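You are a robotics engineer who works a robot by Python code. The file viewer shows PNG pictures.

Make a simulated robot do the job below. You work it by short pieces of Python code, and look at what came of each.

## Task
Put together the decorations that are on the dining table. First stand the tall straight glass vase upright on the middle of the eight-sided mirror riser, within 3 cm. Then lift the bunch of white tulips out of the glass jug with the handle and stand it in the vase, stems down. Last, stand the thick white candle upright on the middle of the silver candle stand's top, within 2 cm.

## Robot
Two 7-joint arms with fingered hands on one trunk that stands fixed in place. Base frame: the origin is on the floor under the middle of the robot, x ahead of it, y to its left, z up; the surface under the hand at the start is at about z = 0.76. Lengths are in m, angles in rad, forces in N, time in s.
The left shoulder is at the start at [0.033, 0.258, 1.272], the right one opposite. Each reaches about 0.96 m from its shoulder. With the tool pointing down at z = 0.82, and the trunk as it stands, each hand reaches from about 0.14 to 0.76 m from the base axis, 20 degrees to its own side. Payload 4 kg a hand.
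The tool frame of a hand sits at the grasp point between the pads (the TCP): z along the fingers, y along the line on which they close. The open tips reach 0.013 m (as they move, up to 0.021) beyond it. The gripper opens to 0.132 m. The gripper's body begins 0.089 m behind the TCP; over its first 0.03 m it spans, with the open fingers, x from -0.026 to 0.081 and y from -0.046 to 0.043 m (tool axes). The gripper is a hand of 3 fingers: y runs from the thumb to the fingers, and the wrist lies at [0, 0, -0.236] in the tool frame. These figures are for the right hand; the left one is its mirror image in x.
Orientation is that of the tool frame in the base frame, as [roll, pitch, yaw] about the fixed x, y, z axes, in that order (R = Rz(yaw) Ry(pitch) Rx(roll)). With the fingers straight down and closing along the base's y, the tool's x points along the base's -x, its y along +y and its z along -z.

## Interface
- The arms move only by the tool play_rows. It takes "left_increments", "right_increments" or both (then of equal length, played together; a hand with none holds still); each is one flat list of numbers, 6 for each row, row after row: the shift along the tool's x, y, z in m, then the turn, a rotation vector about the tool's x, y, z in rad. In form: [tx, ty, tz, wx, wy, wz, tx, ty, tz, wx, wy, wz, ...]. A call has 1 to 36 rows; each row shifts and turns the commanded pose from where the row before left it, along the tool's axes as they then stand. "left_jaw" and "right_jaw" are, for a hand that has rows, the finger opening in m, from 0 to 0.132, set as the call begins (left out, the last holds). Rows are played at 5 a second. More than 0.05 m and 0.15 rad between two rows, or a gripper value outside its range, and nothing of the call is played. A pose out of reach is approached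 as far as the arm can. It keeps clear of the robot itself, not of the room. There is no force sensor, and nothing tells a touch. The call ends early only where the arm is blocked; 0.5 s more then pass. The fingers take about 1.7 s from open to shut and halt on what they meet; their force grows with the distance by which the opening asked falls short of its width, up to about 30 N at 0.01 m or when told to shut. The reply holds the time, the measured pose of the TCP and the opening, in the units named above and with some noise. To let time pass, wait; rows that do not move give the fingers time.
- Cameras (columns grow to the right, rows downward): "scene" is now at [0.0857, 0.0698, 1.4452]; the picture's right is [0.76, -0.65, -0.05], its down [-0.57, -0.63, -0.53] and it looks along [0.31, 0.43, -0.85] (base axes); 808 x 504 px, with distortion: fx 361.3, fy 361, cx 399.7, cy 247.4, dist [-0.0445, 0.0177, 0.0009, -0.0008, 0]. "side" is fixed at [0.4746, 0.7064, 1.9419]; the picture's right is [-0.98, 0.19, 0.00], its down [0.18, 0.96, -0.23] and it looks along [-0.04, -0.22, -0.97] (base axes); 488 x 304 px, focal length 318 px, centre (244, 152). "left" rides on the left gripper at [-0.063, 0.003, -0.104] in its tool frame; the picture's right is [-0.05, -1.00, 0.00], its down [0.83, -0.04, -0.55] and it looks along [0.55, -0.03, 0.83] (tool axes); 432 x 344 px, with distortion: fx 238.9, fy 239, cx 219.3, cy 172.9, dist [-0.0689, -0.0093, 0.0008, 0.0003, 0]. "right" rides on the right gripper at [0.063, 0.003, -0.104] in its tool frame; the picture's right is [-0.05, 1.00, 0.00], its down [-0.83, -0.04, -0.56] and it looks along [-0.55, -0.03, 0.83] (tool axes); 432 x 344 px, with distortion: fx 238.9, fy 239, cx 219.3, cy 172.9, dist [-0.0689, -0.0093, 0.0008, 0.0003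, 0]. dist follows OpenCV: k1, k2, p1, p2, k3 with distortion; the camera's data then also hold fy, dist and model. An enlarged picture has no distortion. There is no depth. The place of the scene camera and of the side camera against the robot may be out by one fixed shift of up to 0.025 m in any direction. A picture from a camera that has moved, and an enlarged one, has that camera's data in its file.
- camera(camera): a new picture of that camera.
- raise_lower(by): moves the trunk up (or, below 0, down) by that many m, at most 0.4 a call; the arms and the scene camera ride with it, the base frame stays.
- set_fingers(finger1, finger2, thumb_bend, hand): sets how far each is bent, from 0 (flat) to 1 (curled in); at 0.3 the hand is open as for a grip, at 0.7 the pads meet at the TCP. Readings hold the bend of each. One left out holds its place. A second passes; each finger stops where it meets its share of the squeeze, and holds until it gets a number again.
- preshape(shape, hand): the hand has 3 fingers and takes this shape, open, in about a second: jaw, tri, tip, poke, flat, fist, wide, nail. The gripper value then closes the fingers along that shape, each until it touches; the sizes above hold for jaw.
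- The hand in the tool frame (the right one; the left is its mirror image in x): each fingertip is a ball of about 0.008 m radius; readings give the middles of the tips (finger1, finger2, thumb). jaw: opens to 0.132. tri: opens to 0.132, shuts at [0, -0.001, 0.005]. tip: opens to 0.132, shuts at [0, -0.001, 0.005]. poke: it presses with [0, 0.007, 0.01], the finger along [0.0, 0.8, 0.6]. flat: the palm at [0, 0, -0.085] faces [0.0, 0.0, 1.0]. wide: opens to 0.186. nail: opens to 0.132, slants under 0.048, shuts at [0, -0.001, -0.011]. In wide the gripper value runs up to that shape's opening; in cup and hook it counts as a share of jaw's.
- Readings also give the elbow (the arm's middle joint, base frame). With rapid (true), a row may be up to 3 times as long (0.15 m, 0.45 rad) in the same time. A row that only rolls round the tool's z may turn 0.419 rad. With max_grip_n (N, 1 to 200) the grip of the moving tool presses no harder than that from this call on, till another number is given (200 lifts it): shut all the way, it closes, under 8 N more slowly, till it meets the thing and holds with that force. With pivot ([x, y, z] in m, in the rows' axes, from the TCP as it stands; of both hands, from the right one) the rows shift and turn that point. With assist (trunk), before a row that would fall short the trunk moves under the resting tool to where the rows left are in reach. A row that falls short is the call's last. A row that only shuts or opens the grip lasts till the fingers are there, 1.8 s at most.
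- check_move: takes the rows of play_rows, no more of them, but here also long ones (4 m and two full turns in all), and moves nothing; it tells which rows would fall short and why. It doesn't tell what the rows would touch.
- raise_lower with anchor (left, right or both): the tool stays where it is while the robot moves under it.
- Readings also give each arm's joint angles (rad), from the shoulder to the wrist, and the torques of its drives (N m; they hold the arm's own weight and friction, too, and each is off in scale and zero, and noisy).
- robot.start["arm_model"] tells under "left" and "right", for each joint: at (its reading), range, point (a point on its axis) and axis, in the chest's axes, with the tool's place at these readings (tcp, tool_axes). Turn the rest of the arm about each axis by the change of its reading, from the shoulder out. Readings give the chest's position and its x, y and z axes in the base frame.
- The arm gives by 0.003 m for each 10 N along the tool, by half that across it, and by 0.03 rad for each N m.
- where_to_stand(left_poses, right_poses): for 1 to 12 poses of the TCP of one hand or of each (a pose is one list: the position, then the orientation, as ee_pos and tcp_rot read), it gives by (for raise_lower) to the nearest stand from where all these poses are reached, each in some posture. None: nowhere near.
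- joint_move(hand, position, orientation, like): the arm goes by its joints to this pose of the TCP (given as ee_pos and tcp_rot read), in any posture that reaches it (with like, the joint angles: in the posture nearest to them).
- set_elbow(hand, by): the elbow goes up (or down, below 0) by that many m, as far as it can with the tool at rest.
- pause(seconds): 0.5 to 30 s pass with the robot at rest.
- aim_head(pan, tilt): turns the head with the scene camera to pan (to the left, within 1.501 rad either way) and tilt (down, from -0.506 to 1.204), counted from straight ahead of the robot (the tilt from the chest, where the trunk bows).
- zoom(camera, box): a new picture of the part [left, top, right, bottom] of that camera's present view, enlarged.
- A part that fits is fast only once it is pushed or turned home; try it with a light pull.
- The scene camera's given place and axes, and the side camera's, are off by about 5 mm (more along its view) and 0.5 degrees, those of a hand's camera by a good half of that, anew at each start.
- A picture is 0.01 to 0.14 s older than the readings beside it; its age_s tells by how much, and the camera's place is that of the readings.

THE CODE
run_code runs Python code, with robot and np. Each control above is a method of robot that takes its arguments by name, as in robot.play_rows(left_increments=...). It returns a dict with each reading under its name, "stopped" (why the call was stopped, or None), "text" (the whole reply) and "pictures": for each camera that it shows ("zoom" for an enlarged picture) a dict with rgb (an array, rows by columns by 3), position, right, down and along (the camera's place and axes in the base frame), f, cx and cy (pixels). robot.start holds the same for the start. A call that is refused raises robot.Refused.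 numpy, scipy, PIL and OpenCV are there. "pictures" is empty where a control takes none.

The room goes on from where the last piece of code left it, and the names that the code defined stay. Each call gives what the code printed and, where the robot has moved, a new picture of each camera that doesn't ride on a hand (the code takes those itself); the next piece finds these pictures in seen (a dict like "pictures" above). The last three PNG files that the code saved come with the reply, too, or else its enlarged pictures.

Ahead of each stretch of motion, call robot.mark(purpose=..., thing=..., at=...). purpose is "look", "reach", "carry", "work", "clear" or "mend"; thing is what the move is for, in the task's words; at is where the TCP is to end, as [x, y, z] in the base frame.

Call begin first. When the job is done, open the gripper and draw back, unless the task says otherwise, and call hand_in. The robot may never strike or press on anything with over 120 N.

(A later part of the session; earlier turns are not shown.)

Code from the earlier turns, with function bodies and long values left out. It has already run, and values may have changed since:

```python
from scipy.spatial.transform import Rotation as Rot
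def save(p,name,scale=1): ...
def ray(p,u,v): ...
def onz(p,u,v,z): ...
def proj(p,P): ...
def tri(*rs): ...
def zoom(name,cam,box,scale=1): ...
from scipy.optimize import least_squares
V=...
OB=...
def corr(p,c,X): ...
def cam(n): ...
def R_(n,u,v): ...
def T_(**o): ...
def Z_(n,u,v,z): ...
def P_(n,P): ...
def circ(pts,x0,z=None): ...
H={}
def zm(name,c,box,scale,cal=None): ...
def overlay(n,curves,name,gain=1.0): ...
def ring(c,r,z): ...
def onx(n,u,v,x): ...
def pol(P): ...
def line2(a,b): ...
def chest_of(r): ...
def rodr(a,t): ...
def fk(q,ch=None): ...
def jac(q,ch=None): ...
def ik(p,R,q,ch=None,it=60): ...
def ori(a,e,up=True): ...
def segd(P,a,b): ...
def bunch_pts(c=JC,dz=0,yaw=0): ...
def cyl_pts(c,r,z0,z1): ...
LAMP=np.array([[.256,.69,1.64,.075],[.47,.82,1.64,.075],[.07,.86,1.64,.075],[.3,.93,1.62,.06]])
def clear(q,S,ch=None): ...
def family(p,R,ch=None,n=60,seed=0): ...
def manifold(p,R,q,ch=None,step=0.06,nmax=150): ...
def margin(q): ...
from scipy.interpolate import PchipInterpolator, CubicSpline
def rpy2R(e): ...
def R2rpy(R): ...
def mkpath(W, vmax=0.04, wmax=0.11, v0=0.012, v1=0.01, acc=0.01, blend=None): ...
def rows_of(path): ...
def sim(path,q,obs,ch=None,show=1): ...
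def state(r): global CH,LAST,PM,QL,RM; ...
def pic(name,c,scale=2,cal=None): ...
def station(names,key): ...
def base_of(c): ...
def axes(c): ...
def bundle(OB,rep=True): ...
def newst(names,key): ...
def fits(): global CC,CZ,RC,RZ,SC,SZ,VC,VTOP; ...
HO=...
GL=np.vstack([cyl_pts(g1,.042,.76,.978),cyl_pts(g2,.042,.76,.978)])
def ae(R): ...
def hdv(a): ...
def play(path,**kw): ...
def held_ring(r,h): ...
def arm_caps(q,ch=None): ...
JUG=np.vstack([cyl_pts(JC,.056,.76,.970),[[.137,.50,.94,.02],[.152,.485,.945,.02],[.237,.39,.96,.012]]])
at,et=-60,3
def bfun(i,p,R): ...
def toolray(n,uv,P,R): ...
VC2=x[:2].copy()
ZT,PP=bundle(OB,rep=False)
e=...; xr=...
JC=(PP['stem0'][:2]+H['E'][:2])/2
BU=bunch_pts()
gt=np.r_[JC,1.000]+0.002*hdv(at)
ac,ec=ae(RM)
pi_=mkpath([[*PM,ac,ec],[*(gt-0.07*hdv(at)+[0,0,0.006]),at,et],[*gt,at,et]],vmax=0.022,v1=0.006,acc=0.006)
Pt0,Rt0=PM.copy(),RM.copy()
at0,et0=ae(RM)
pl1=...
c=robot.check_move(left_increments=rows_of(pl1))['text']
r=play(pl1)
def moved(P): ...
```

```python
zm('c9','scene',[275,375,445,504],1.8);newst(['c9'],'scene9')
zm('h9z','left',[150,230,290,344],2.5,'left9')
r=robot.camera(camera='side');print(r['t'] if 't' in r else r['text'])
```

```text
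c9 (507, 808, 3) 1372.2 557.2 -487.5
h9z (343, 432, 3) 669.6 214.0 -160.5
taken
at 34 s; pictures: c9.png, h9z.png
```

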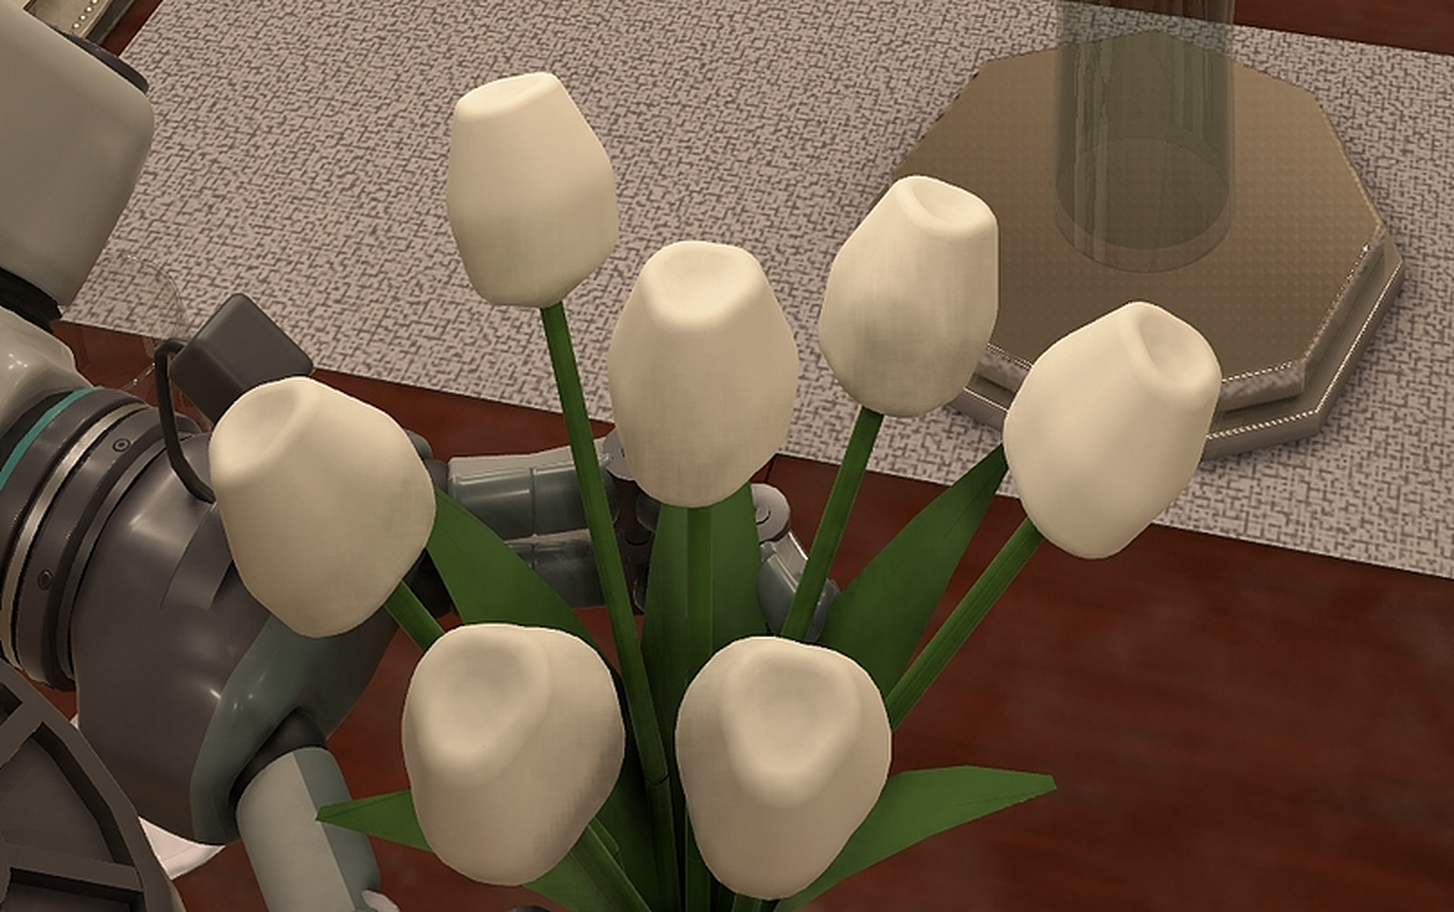

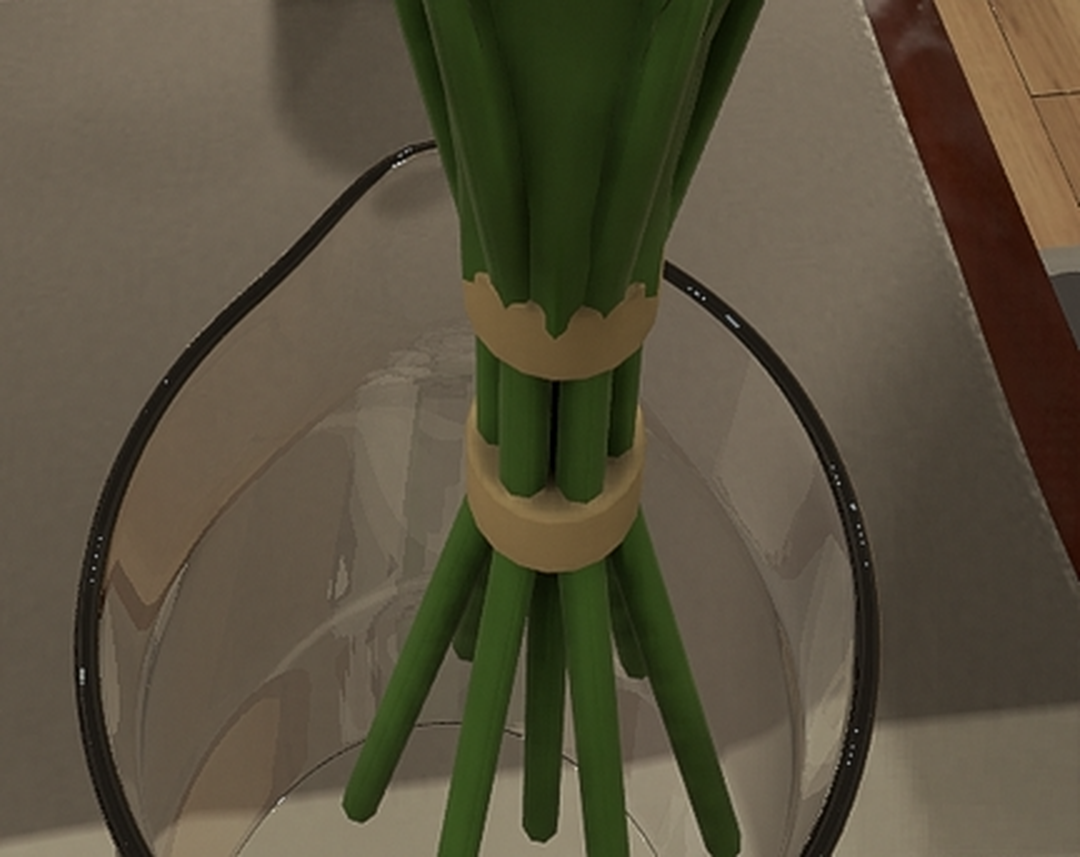

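```python
O0=np.r_[JC,0.7665]
MOD={k:H[k]-O0 for k in H};MOD.update({k:PP[k]-O0 for k in('stem0','stem1','stem2','stem3','stem4','leafB','leafF','leafD')})
MOD['stem5']=Z_('h6b',611,588,0.767)-O0;MOD['stem6']=Z_('h6b',558,655,0.767)-O0
MOD['tie']=np.array([0,0,T_(cj2=(675,495),sj=(425,398))[0][2]-O0[2]])
print({k:v.round(3) for k,v in MOD.items()})
def fitbunch(obs,x0):
    L=[(k,n,)+R_(n,*uv) for n,o in obs.items() for k,uv in o.items()]
    def res(x):
        R=Rot.from_rotvec(x[3:]).as_matrix()
        return np.concatenate([np.cross(x[:3]+R@MOD[k]-o,d)/(0.001 if V[n][2].startswith('left') else 0.002) for k,n,o,d in L])
    s=least_squares(res,x0,loss='soft_l1');R=Rot.from_rotvec(s.x[3:]).as_matrix()
    e=np.linalg.norm(s.fun.reshape(-1,3),axis=1)
    print('res',{n+k:round(float(v),1) for (k,n,_,_),v in zip(L,e)})
    print('foot',s.x[:3],'axis',R[:,2],'tilt deg %.1f'%np.degrees(np.arccos(R[2,2])),'| tool: foot',RM.T@(s.x[:3]-PM),'axis',RM.T@R[:,2])
    return s.x[:3],R
fb,Rb=fitbunch({'s9':{'A':(440,335),'B':(377,172),'C':(674,452),'D':(811,294),'E':(617,220),'F':(736,98),'G':(608,55),'stem3':(421,474),'stem1':(436,517),'stem2':(482,531),'leafF':(524,476),'leafD':(749,264)},
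 'c9':{'C':(505,96),'E':(700,278),'A':(945,205),'B':(1172,350),'D':(265,425),'F':(483,700),'G':(792,715),'leafD':(319,813)},
 'h9z':{'stem1':(359,808),'stem0':(540,828),'stem5':(722,845),'stem3':(468,648),'stem4':(633,668),'tie':(555,490)}},np.r_[moved(O0),0,0,0.1])
print('before: foot',Rt0.T@(O0-Pt0),'axis',Rt0.T@np.array([0,0,1.]))
```

```text
{'A': array([0.072, 0.016, 0.343]), 'B': array([ 0.078, -0.054,  0.357]), 'C': array([0.002, 0.092, 0.355]), 'D': array([-0.074,  0.044,  0.345]), 'E': array([-0.   , -0.   ,  0.376]), 'F': array([-0.069, -0.042,  0.36 ]), 'G': array([-0.027, -0.076,  0.358]), 'stem0': array([0., 0., 0.]), 'stem1': array([0.024, 0.013, 0.001]), 'stem2': array([0.002, 0.028, 0.004]), 'stem3': array([ 0.023, -0.015,  0.   ]), 'stem4': array([-0.001, -0.027,  0.001]), 'leafB': array([-0.036,  0.07 ,  0.287]), 'leafF': array([0.043, 0.07 , 0.288]), 'leafD': array([-0.083,  0.005,  0.288]), 'stem5': array([-0.024, -0.012,  0.001]), 'stem6': array([-0.021,  0.014,  0.001]), 'tie': array([0.   , 0.   , 0.094])}
res {'s9A': 0.1, 's9B': 0.1, 's9C': 0.7, 's9D': 0.7, 's9E': 0.6, 's9F': 0.3, 's9G': 0.5, 's9stem3': 1.2, 's9stem1': 1.6, 's9stem2': 1.1, 's9leafF': 0.6, 's9leafD': 1.0, 'c9C': 0.4, 'c9E': 0.4, 'c9A': 0.3, 'c9B': 0.5, 'c9D': 0.1, 'c9F': 1.1, 'c9G': 0.2, 'c9leafD': 0.3, 'h9zstem1': 0.3, 'h9zstem0': 0.3, 'h9zstem5': 0.4, 'h9zstem3': 0.6, 'h9zstem4': 0.7, 'h9ztie': 0.7}
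foot [0.1846 0.4374 0.8984] axis [ 0.0604 -0.0159  0.998 ] tilt deg 3.6 | tool: foot [ 0.2322 -0.0094  0.003 ] axis [-0.9994  0.0339 -0.0046]
before: foot [ 0.2341 -0.002   0.0115] axis [-0.9986  0.0047 -0.0526]
at 34 s; pictures: none, as the robot has not moved
```

```python
def bunchpath(W,fb,Rb,vmax=0.04,wmax=0.1,v0=0.012,v1=0.01,acc=0.008):
    # W rows: foot x,y,z, turn about the vertical (deg), share of the righting
    ft=RM.T@(fb-PM);ax=Rb[:,2];cr_=np.cross(ax,[0,0,1.]);cr_=cr_/np.linalg.norm(cr_)*np.arccos(ax[2])
    W=np.array(W,float);d=np.maximum(np.linalg.norm(np.diff(W[:,:3],axis=0),axis=1),np.abs(np.radians(np.diff(W[:,3])))*vmax/wmax)
    s=np.r_[0,np.cumsum(d)];f=PchipInterpolator(s,W);ss=np.linspace(0,s[-1],400)
    def pose(x):
        R=rodr([0,0,1],np.radians(x[3]))@Rot.from_rotvec(cr_*x[4]).as_matrix()@RM;return x[:3]-R@ft,R
    Ps=[pose(x) for x in f(ss)];X=np.array([p for p,R in Ps]);Rs=Rot.from_matrix([R for p,R in Ps])
    dl=np.maximum(np.linalg.norm(np.diff(X,axis=0),axis=1),(Rs[:-1].inv()*Rs[1:]).magnitude()*vmax/wmax)
    L=np.r_[0,np.cumsum(dl)];Lm=(L[1:]+L[:-1])/2
    v=np.minimum(vmax,np.minimum(np.sqrt(v0**2*.25+2*acc*Lm),np.sqrt(v1**2*.25+2*acc*.6*(L[-1]-Lm))))
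    T=np.r_[0,np.cumsum(dl/v)];n=int(np.ceil(T[-1]))
    return [pose(x) for x in f(np.interp(np.linspace(0,T[-1],n+1),T,ss))],ft
x,e=circ({'h5z':[(354,240),(402,130),(445,95),(570,55),(684,86),(792,250),(760,355),(575,455),(440,412)],'s5':[(356,445),(400,335),(505,290),(645,440),(605,545),(500,594),(400,550)],'c5':[(609,155),(642,99),(755,79),(805,95),(849,155)]},[.58,.8,.045,.98]);print('vase top',x,e);VC2=x[:2].copy();VT2=x[3]
a0=ae(RM)[0]
W=[[*fb,0,0],[0.195,0.437,0.94,-48-a0,0.8],[0.199,0.439,0.995,-43-a0,1],[0.26,0.50,1.017,-30-a0,1],[0.43,0.665,1.02,0-a0,1],[*VC2,1.008,24-a0,1]]
pc,ft=bunchpath(W,fb,Rb,vmax=0.032,acc=0.006)
Qc=sim(pc,QL,{'gl':GL,'lamp':LAMP},show=3);print(len(pc),min(margin(q) for q in Qc))
for p,R in pc[:10]: print((p+R@ft).round(3),end=' ')
c=robot.check_move(left_increments=rows_of(pc))['text'];print(c);assert 'every row is in reach' in c
Rbt=RM.T@Rb
r=play(pc);print(r['left_fingertips'])
def held(k): return PM+RM@(ft+Rbt@MOD[k])
pic('h10','left',2.5);newst(['h10'],'left10')
cv=[[held(k)] for k in MOD]+[ring(VC2,.0458,VT2)]
zm('s10','side',[150,190,300,304],2.5);overlay('s10',cv,'s10.png')
zm('c10','scene',[340,160,510,430],1.8);newst(['c10'],'scene10');overlay('c10',cv,'c10.png')
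zm('h10z','left',[150,230,290,344],2.5,'left10');overlay('h10z',cv,'h10z.png')
```

```text
vase top [0.5812 0.797  0.0457 0.9842] 0.0008
0 [0.199 0.436 1.13 ] True [ 0.73  2.02 -1.78  1.88 -2.7  -1.33 -1.05] [-0.08  0.58  1.49] {'gl': (0.174, 'wrist'), 'lamp': (0.206, 'upper')}
3 [0.198 0.439 1.174] True [ 0.74  2.15 -1.78  1.97 -2.63 -1.34 -1.07] [-0.1   0.56  1.52] {'gl': (0.211, 'wrist'), 'lamp': (0.217, 'fore1')}
6 [0.219 0.461 1.241] True [ 0.73  2.36 -1.69  2.09 -2.5  -1.27 -0.99] [-0.14  0.52  1.57] {'gl': (0.272, 'wrist'), 'lamp': (0.22, 'fore1')}
9 [0.284 0.527 1.25 ] True [ 0.78  2.31 -1.63  1.99 -2.33 -1.11 -0.95] [-0.14  0.53  1.55] {'gl': (0.26, 'wrist'), 'lamp': (0.206, 'fore1')}
12 [0.351 0.593 1.252] True [ 0.84  2.2  -1.58  1.88 -2.17 -0.91 -0.97] [-0.12  0.55  1.52] {'gl': (0.248, 'wrist'), 'lamp': (0.192, 'fore1')}
15 [0.419 0.658 1.252] True [ 0.92  2.06 -1.54  1.74 -2.01 -0.7  -1.06] [-0.09  0.57  1.49] {'gl': (0.246, 'wrist'), 'lamp': (0.181, 'fore1')}
18 [0.489 0.721 1.25 ] True [ 1.02  1.88 -1.54  1.55 -1.78 -0.53 -1.25] [-0.05  0.59  1.44] {'gl': (0.257, 'wrist'), 'lamp': (0.185, 'fore1')}
21 [0.543 0.767 1.245] True [ 1.08  1.7  -1.57  1.36 -1.53 -0.46 -1.48] [-0.    0.6   1.41] {'gl': (0.26, 'wrist'), 'lamp': (0.188, 'fore1')}
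24 [0.574 0.793 1.241] True [ 1.09  1.59 -1.57  1.23 -1.39 -0.44 -1.61] [0.03 0.6  1.4 ] {'gl': (0.266, 'wrist'), 'lamp': (0.186, 'fore1')}
25 [0.579 0.798 1.24 ] True [ 1.1   1.57 -1.57  1.21 -1.36 -0.43 -1.63] [0.04 0.6  1.39] {'gl': (0.267, 'wrist'), 'lamp': (0.186, 'fore1')}
26 0.15829574990474127
[0.185 0.437 0.898] [0.187 0.437 0.907] [0.191 0.437 0.921] [0.195 0.437 0.941] [0.197 0.437 0.967] [0.2   0.44  0.997] [0.219 0.459 1.009] [0.241 0.481 1.015] [0.263 0.503 1.017] [0.286 0.525 1.018] every row is in reach
left fingertips at the last pose, as now bent (base frame): [[0.566, 0.837, 1.255], [0.57, 0.83, 1.23], [0.6, 0.761, 1.24]]
t 40.0 stopped None tcp [0.578  0.7999 1.2399] head 23.9 tilt 0.4 yz 0.030 w 0.0494 bend [0.53, 0.63, 0.53]
  q [ 0.888  1.595 -1.36   1.236 -1.344 -0.436 -1.642] elbow [0.0319, 0.5976, 1.3958] chest [-0.0261  0.0031  1.4047] tau [10.3, 13.54, 10.21, -0.61, 0.87, -1.11, 0.08]
  err [-0.0008  0.0023 -0.0005] [-0.0047  0.0008 -0.0016]
[[-0.0118, 0.0372, 0.0053], [0.0124, 0.0211, 0.0046], [-0.0007, -0.0376, 0.0038]]
s10 (304, 488, 3) 849.3 294.7 -101.3
c10 (507, 808, 3) 669.7 356.0 163.3
h10z (343, 432, 3) 669.6 214.0 -160.5
at 40 s; pictures: scene, side, s10.png, c10.png, h10z.png
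```

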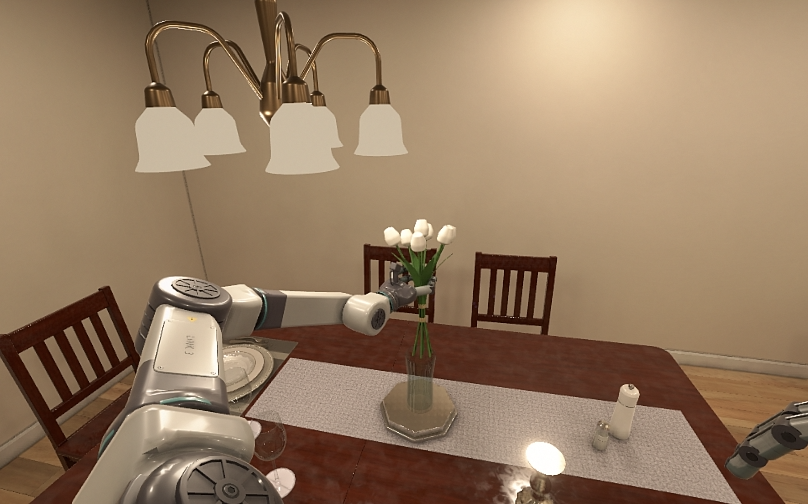

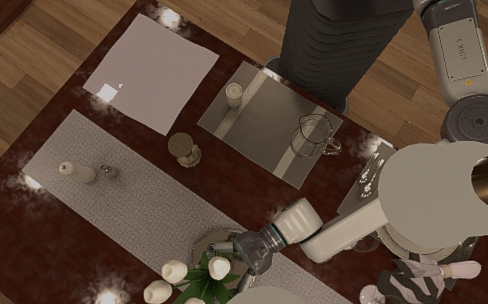

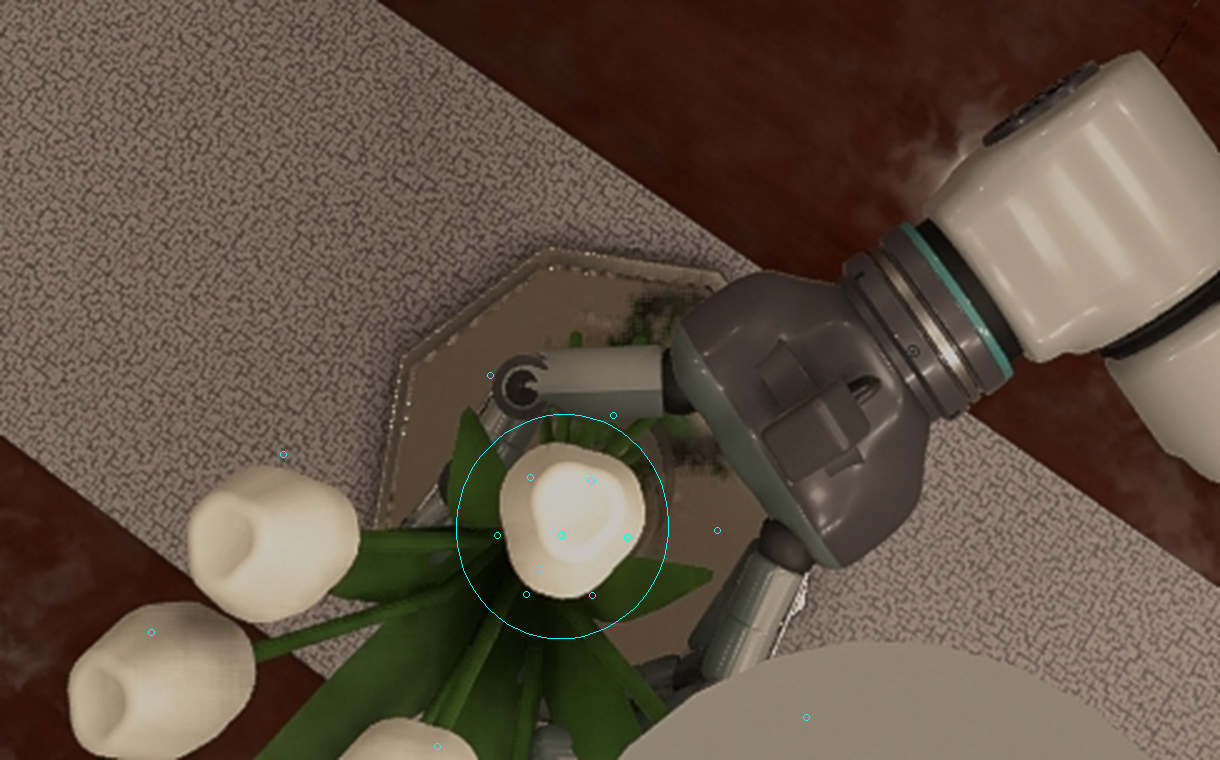

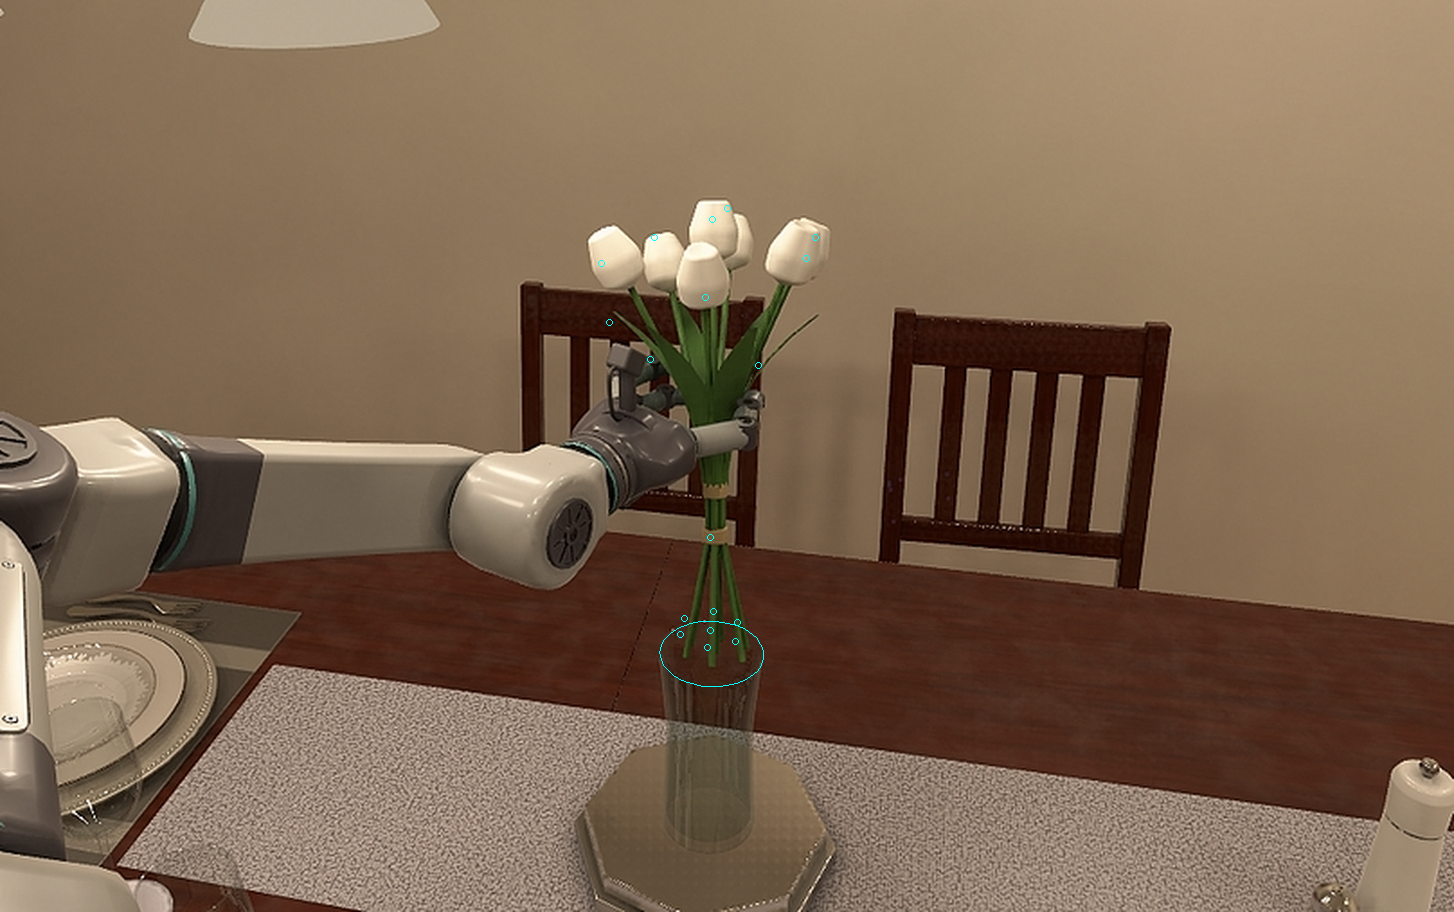

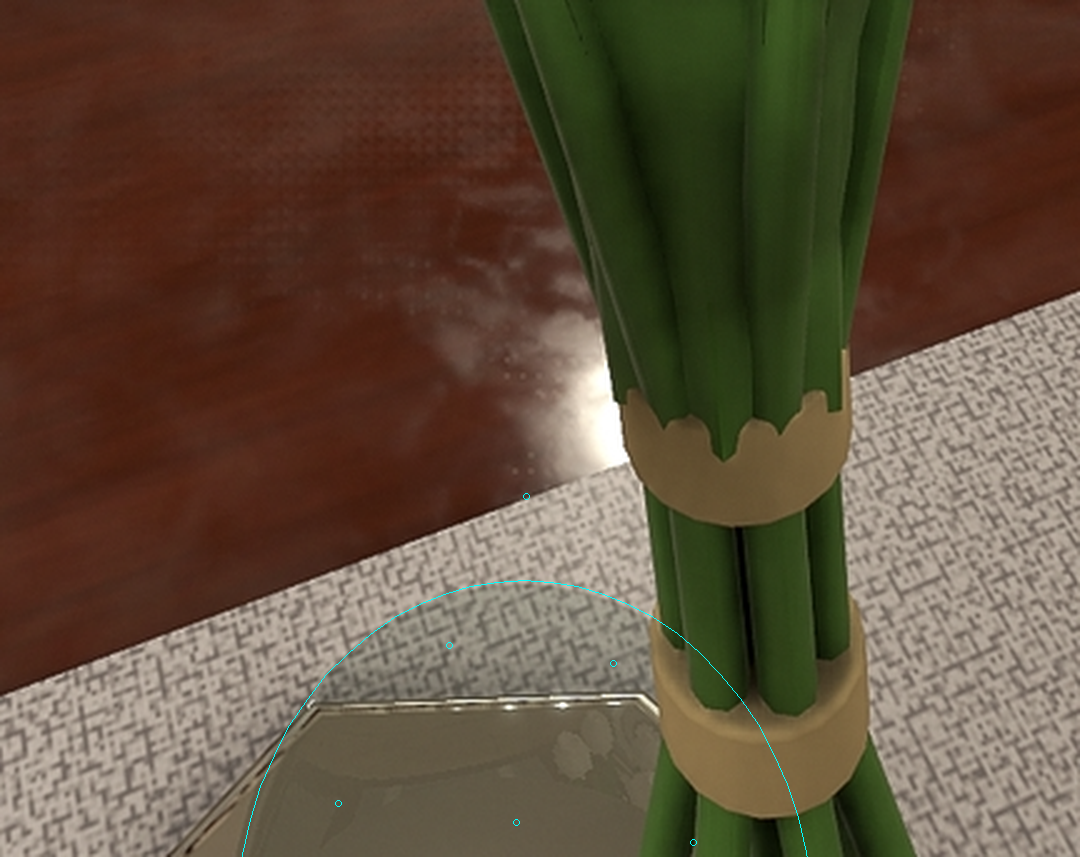

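```python
zm('c10b','scene',[385,290,465,390],1.8,'scene10')
zm('c10t','scene',[375,210,470,300],1.8,'scene10')
pic('h10','left',2.5,'left10')
```

```text
c10b (507, 808, 3) 1810.8 276.0 -213.6
c10t (507, 808, 3) 2027.4 275.3 210.6
at 40 s; pictures: c10b.png, c10t.png, h10.png
```

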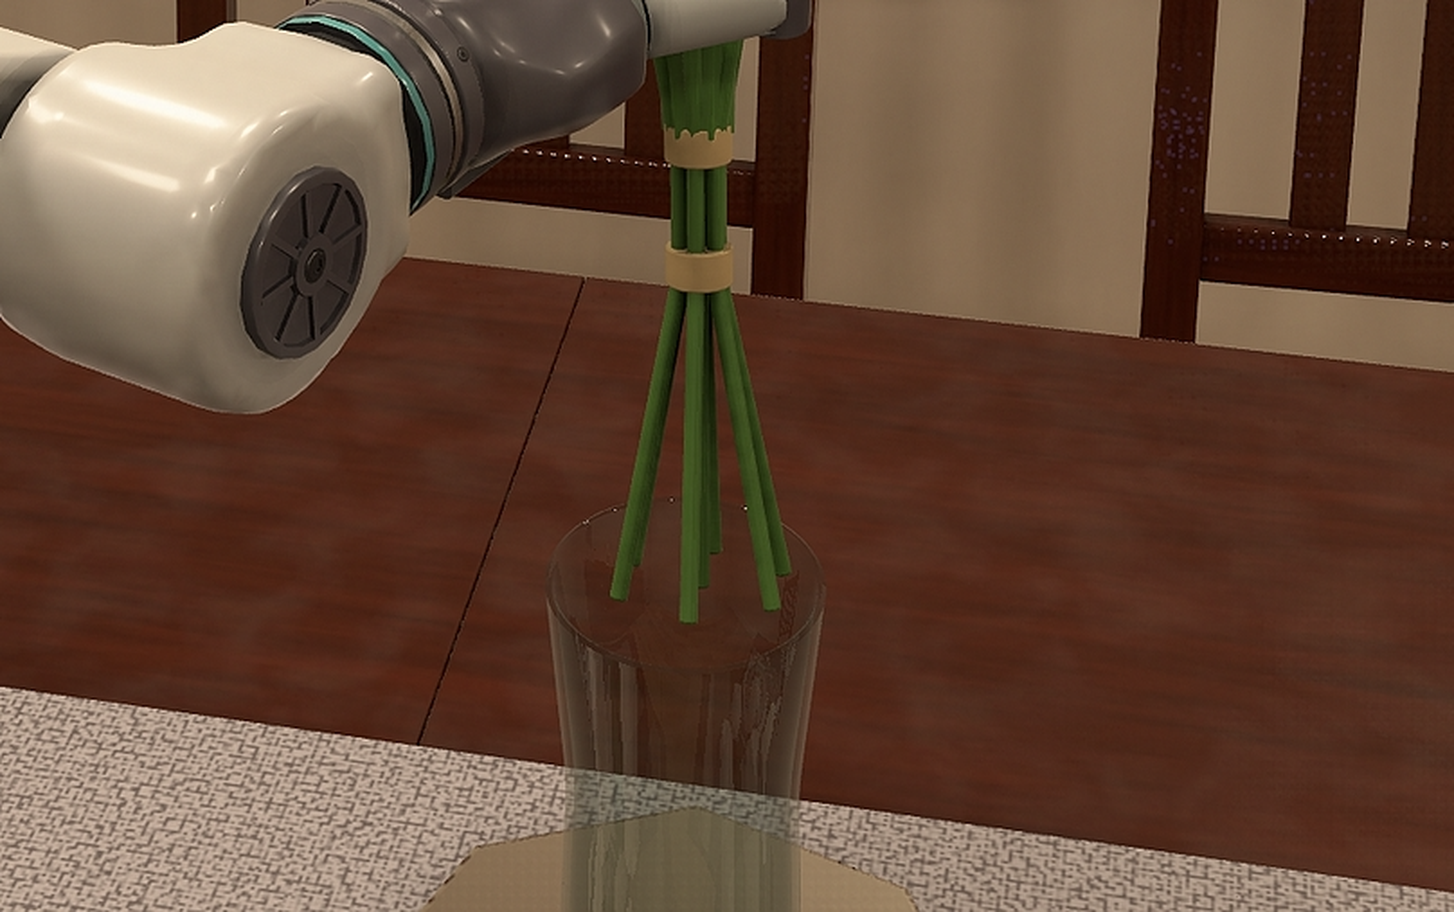

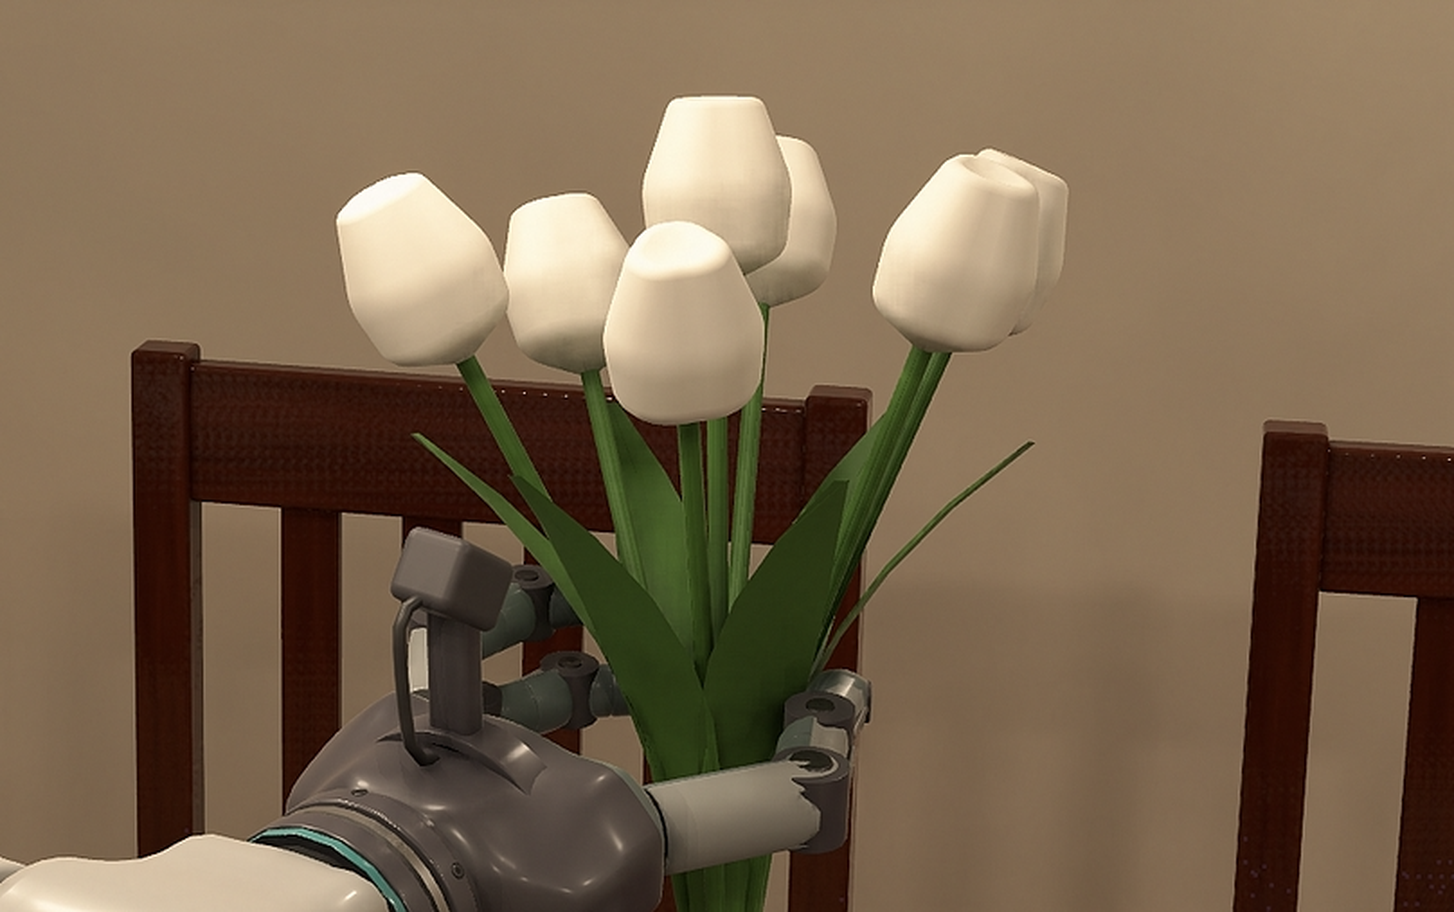

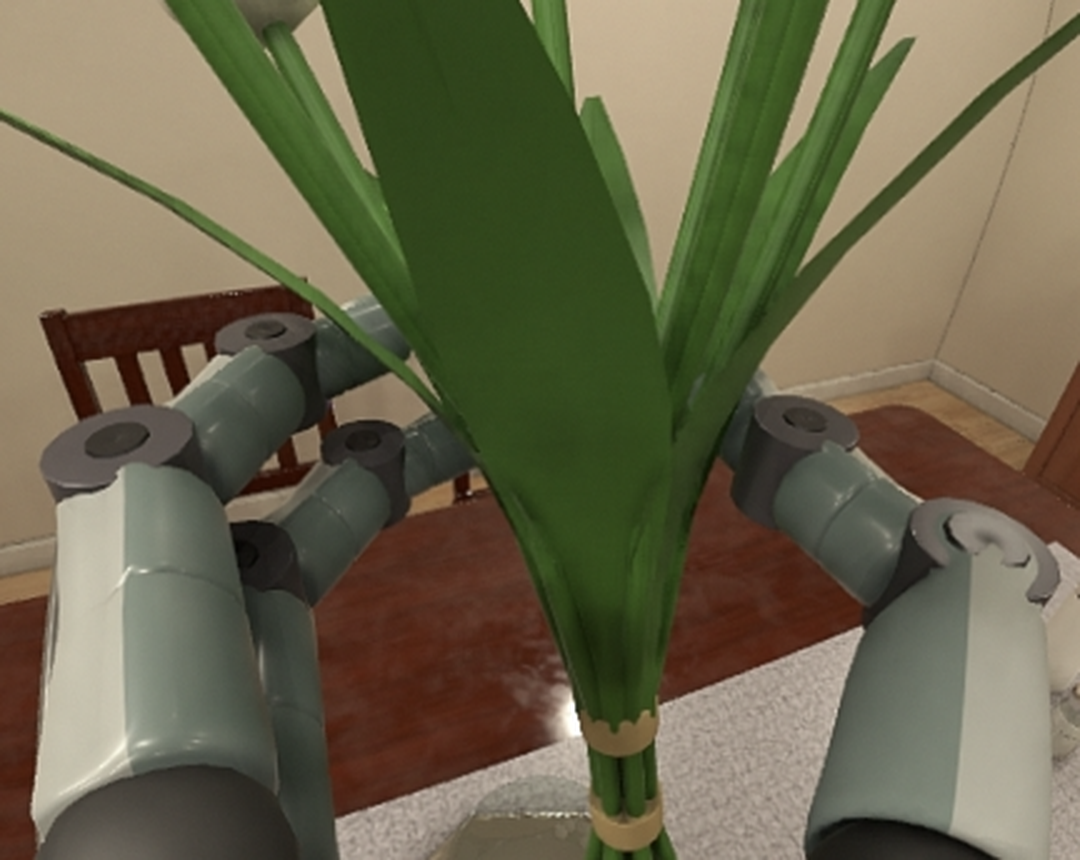

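```python
x0=np.r_[PM+RM@ft,Rot.from_matrix(RM@Rbt).as_rotvec()]
fb,Rb=fitbunch({'c10t':{'C':(378,197),'A':(552,205),'D':(682,250),'E':(716,102),'F':(995,175),'G':(1025,170),'leafF':(414,434),'leafB':(513,476),'leafD':(843,481)},
'c10b':{'tie':(700,268),'stem2':(619,595),'stem6':(689,618),'stem5':(771,605),'stem4':(783,570),'stem1':(635,562),'stem0':(702,583),'stem3':(713,549)},
's10':{'D':(571,507),'F':(225,540),'G':(97,700),'leafD':(470,409),'leafB':(712,574)},
'h10z':{'tie':(761,738)}},x0)
print('vase',VC2,VT2,P_('c10b',np.array([[*VC2,VT2]])))
print(circ({'c10b':[(547,585),(585,522),(671,499),(745,508),(825,595),(690,670)]},[.58,.8,.045,.98],VT2))
```

```text
res {'c10tC': 0.6, 'c10tA': 0.5, 'c10tD': 0.1, 'c10tE': 0.9, 'c10tF': 0.9, 'c10tG': 1.5, 'c10tleafF': 1.2, 'c10tleafB': 1.3, 'c10tleafD': 0.5, 'c10btie': 4.0, 'c10bstem2': 0.5, 'c10bstem6': 1.1, 'c10bstem5': 1.3, 'c10bstem4': 0.5, 'c10bstem1': 0.6, 'c10bstem0': 1.1, 'c10bstem3': 0.6, 's10D': 1.2, 's10F': 0.9, 's10G': 1.0, 's10leafD': 0.7, 's10leafB': 1.0, 'h10ztie': 3.0}
foot [0.5518 0.7489 1.025 ] axis [0.1177 0.1884 0.975 ] tilt deg 12.8 | tool: foot [ 0.214  -0.0423 -0.0431] axis [-0.9722  0.1536  0.177 ]
vase [0.5812 0.797 ] 0.9841556452643372 [[687.9655 584.8931]]
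(array([0.5817, 0.7992, 0.045 ]), np.float64(0.0007))
at 40 s; pictures: none, as the robot has not moved
```

```python
MOD['tie']=np.array([0,0,0.100])
OBS10={'c10t':{'C':(378,197),'A':(552,205),'D':(682,250),'E':(716,102),'F':(995,175),'G':(1025,170),'leafF':(414,434),'leafB':(513,476),'leafD':(843,481)},
'c10b':{'tie':(700,268),'stem2':(619,595),'stem6':(689,618),'stem5':(771,605),'stem4':(783,570),'stem1':(635,562),'stem0':(702,583),'stem3':(713,549)},
's10':{'D':(571,507),'F':(225,540),'G':(97,700),'leafD':(470,409),'leafB':(712,574)},
'h10z':{'tie':(761,738)}}
for tz in(0.098,0.101,0.104):
    MOD['tie'][2]=tz;fb,Rb=fitbunch(OBS10,x0)
MOD['tie'][2]=0.101;fb,Rb=fitbunch(OBS10,x0)
VS=cyl_pts(VC2,.047,RZ,VT2)
for turn in(0,12,20):
    p1,ft=bunchpath([[*fb,0,0],[*VC2,1.0,turn,1]],fb,Rb,vmax=0.03,wmax=0.08)
    p2,_=bunchpath([[*VC2,1.0,turn,1],[*VC2,0.803,turn,1]],fb,Rb,vmax=0.03)
    print('turn',turn,len(p1),len(p2));Q=sim(p1+p2,QL,{'gl':GL,'vase':VS},show=5)
    print(robot.check_move(left_increments=rows_of(p1+p2[1:]))['text'])
```

```text
res {'c10tC': 0.6, 'c10tA': 0.5, 'c10tD': 0.1, 'c10tE': 0.9, 'c10tF': 0.9, 'c10tG': 1.5, 'c10tleafF': 1.2, 'c10tleafB': 1.3, 'c10tleafD': 0.5, 'c10btie': 2.3, 'c10bstem2': 0.5, 'c10bstem6': 1.2, 'c10bstem5': 1.3, 'c10bstem4': 0.5, 'c10bstem1': 0.7, 'c10bstem0': 1.1, 'c10bstem3': 0.6, 's10D': 1.2, 's10F': 0.9, 's10G': 1.0, 's10leafD': 0.7, 's10leafB': 1.0, 'h10ztie': 4.6}
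foot [0.5516 0.7487 1.0251] axis [0.118  0.1889 0.9749] tilt deg 12.9 | tool: foot [ 0.214  -0.0425 -0.0433] axis [-0.972   0.1539  0.1775]
res {'c10tC': 0.6, 'c10tA': 0.4, 'c10tD': 0.1, 'c10tE': 0.9, 'c10tF': 0.9, 'c10tG': 1.5, 'c10tleafF': 1.1, 'c10tleafB': 1.3, 'c10tleafD': 0.5, 'c10btie': 0.9, 'c10bstem2': 0.5, 'c10bstem6': 1.2, 'c10bstem5': 1.4, 'c10bstem4': 0.6, 'c10bstem1': 0.7, 'c10bstem0': 1.2, 'c10bstem3': 0.7, 's10D': 1.2, 's10F': 0.9, 's10G': 1.0, 's10leafD': 0.8, 's10leafB': 1.0, 'h10ztie': 6.0}
foot [0.5515 0.7486 1.0251] axis [0.1183 0.1893 0.9748] tilt deg 12.9 | tool: foot [ 0.214  -0.0426 -0.0435] axis [-0.9719  0.1541  0.1779]
res {'c10tC': 0.6, 'c10tA': 0.4, 'c10tD': 0.1, 'c10tE': 0.8, 'c10tF': 0.9, 'c10tG': 1.4, 'c10tleafF': 1.1, 'c10tleafB': 1.3, 'c10tleafD': 0.5, 'c10btie': 0.4, 'c10bstem2': 0.4, 'c10bstem6': 1.3, 'c10bstem5': 1.5, 'c10bstem4': 0.8, 'c10bstem1': 0.8, 'c10bstem0': 1.4, 'c10bstem3': 0.8, 's10D': 1.3, 's10F': 0.9, 's10G': 1.0, 's10leafD': 0.8, 's10leafB': 1.0, 'h10ztie': 7.3}
foot [0.5513 0.7482 1.025 ] axis [0.1189 0.1902 0.9745] tilt deg 13.0 | tool: foot [ 0.214  -0.0428 -0.0439] axis [-0.9716  0.1547  0.1789]
res {'c10tC': 0.6, 'c10tA': 0.4, 'c10tD': 0.1, 'c10tE': 0.9, 'c10tF': 0.9, 'c10tG': 1.5, 'c10tleafF': 1.1, 'c10tleafB': 1.3, 'c10tleafD': 0.5, 'c10btie': 0.9, 'c10bstem2': 0.5, 'c10bstem6': 1.2, 'c10bstem5': 1.4, 'c10bstem4': 0.6, 'c10bstem1': 0.7, 'c10bstem0': 1.2, 'c10bstem3': 0.7, 's10D': 1.2, 's10F': 0.9, 's10G': 1.0, 's10leafD': 0.8, 's10leafB': 1.0, 'h10ztie': 6.0}
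foot [0.5515 0.7486 1.0251] axis [0.1183 0.1893 0.9748] tilt deg 12.9 | tool: foot [ 0.214  -0.0426 -0.0435] axis [-0.9719  0.1541  0.1779]
turn 0 7 11
0 [0.578 0.8   1.24 ] True [ 0.89  1.58 -1.36  1.21 -1.37 -0.43 -1.61] [0.04 0.6  1.39] {'gl': (0.267, 'wrist'), 'vase': (0.23, 'hand')}
5 [0.581 0.806 1.224] True [ 0.85  1.47 -1.39  1.06 -1.45 -0.67 -1.62] [0.06 0.59 1.37] {'gl': (0.229, 'wrist'), 'vase': (0.194, 'hand')}
10 [0.582 0.806 1.169] True [ 0.79  1.36 -1.43  0.91 -1.47 -0.78 -1.57] [0.09 0.58 1.34] {'gl': (0.189, 'wrist'), 'vase': (0.14, 'hand')}
15 [0.582 0.806 1.045] True [ 0.71  0.97 -1.52  0.34 -1.56 -0.92 -1.3 ] [0.15 0.52 1.24] {'gl': (0.133, 'wrist'), 'vase': (0.04, 'tha')}
17 [0.582 0.806 1.025] False [ 0.71  0.78 -1.56  0.04 -1.64 -0.93 -1.11] [0.18 0.47 1.2 ] {'gl': (0.141, 'wrist'), 'vase': (0.018, 'f2a')}
every row is in reach
left fingertips at the last pose, as now bent (base frame): [[0.57, 0.839, 1.045], [0.579, 0.83, 1.019], [0.601, 0.775, 1.022]]
turn 12 9 11
0 [0.578 0.8   1.24 ] True [ 0.89  1.58 -1.36  1.21 -1.37 -0.43 -1.61] [0.04 0.6  1.39] {'gl': (0.267, 'wrist'), 'vase': (0.23, 'hand')}
5 [0.577 0.806 1.228] True [ 0.84  1.49 -1.41  1.19 -1.07 -0.71 -1.98] [0.06 0.59 1.37] {'gl': (0.232, 'wrist'), 'vase': (0.202, 'hand')}
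10 [0.58  0.806 1.212] True [ 0.82  1.42 -1.42  1.14 -1.02 -0.81 -2.04] [0.07 0.59 1.35] {'gl': (0.22, 'wrist'), 'vase': (0.18, 'hand')}
15 [0.58  0.806 1.083] True [ 0.72  1.14 -1.5   0.75 -1.13 -0.91 -1.8 ] [0.12 0.55 1.28] {'gl': (0.158, 'fore'), 'vase': (0.067, 'hand')}
19 [0.58  0.806 1.025] True [ 0.69  0.93 -1.56  0.4  -1.18 -0.92 -1.62] [0.16 0.51 1.23] {'gl': (0.145, 'fore'), 'vase': (0.024, 'thb')}
every row is in reach
left fingertips at the last pose, as now bent (base frame): [[0.561, 0.836, 1.045], [0.572, 0.829, 1.019], [0.605, 0.78, 1.022]]
turn 20 10 11
0 [0.578 0.8   1.24 ] True [ 0.89  1.58 -1.36  1.21 -1.37 -0.43 -1.61] [0.04 0.6  1.39] {'gl': (0.267, 'wrist'), 'vase': (0.23, 'hand')}
5 [0.575 0.806 1.23 ] True [ 0.84  1.49 -1.41  1.25 -0.9  -0.76 -2.13] [0.06 0.59 1.37] {'gl': (0.237, 'wrist'), 'vase': (0.205, 'hand')}
10 [0.578 0.806 1.222] True [ 0.83  1.4  -1.41  1.21 -0.8  -0.91 -2.28] [0.08 0.59 1.35] {'gl': (0.241, 'wrist'), 'vase': (0.19, 'hand')}
15 [0.578 0.806 1.109] True [ 0.74  1.18 -1.48  0.9  -0.89 -0.97 -2.07] [0.12 0.56 1.29] {'gl': (0.185, 'fore'), 'vase': (0.088, 'hand')}
20 [0.578 0.806 1.025] True [ 0.69  0.91 -1.56  0.48 -0.96 -0.96 -1.84] [0.16 0.51 1.23] {'gl': (0.165, 'fore'), 'vase': (0.024, 'thb')}
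every row is in reach
left fingertips at the last pose, as now bent (base frame): [[0.556, 0.833, 1.045], [0.568, 0.827, 1.019], [0.607, 0.783, 1.022]]
at 40 s; pictures: scene, side
```

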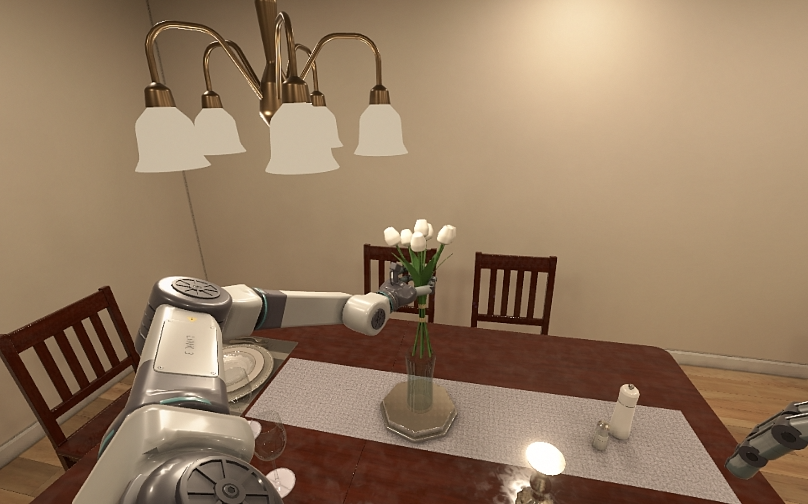

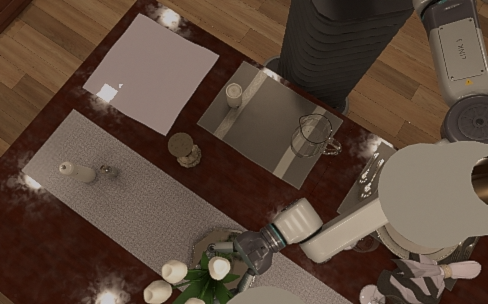

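```python
p1,ft=bunchpath([[*fb,0,0],[*VC2,0.999,12,1]],fb,Rb,vmax=0.03,wmax=0.09,acc=0.01)
Rbt=RM.T@Rb
robot.mark(purpose='carry',thing='bunch of white tulips',at=[float(VC2[0]),float(VC2[1])+0.009,1.025])
r=play(p1,max_grip_n=7);print(r['left_fingertips'])
def look(i):
    pic('h%d'%i,'left',2.5);newst(['h%d'%i],'left%d'%i)
    cv=[[held(k)] for k in MOD]+[ring(VC2,.0458,VT2)]
    zm('s%d'%i,'side',[150,190,300,304],2.5);overlay('s%d'%i,cv,'s%d.png'%i)
    zm('c%d'%i,'scene',[370,215,480,420],1.8);newst(['c%d'%i],'scene%d'%i)
    zm('c%db'%i,'scene',[385,300,465,425],1.8,'scene%d'%i);overlay('c%db'%i,cv,'c%db.png'%i)
    zm('h%dz'%i,'left',[150,230,310,344],2.5,'left%d'%i);overlay('h%dz'%i,cv,'h%dz.png'%i)
look(11)
```

```text
t 41.7 stopped None tcp [0.5805 0.8044 1.2228] head 37.2 tilt -10.6 yz 0.161 w 0.0518 bend [0.53, 0.62, 0.52]
  q [ 0.815  1.45  -1.407  1.189 -0.998 -0.815 -2.087] elbow [0.0664, 0.5929, 1.3605] chest [-0.0258  0.003   1.4047] tau [12.01, 13.68, 9.37, -0.97, 0.57, -1.2, 0.07]
  err [ 0.001  -0.0019  0.0015] [0.0077 0.0017 0.0037]
[[-0.0119, 0.036, 0.0043], [0.0123, 0.0219, 0.004], [-0.0001, -0.0385, 0.0044]]
s11 (304, 488, 3) 849.3 294.7 -101.3
c11 (507, 808, 3) 884.0 341.1 79.6
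c11b (507, 808, 3) 1442.4 301.5 -210.3
h11z (343, 432, 3) 611.6 186.5 -133.3
at 42 s; pictures: scene, side, c11.png, c11b.png, h11z.png
```

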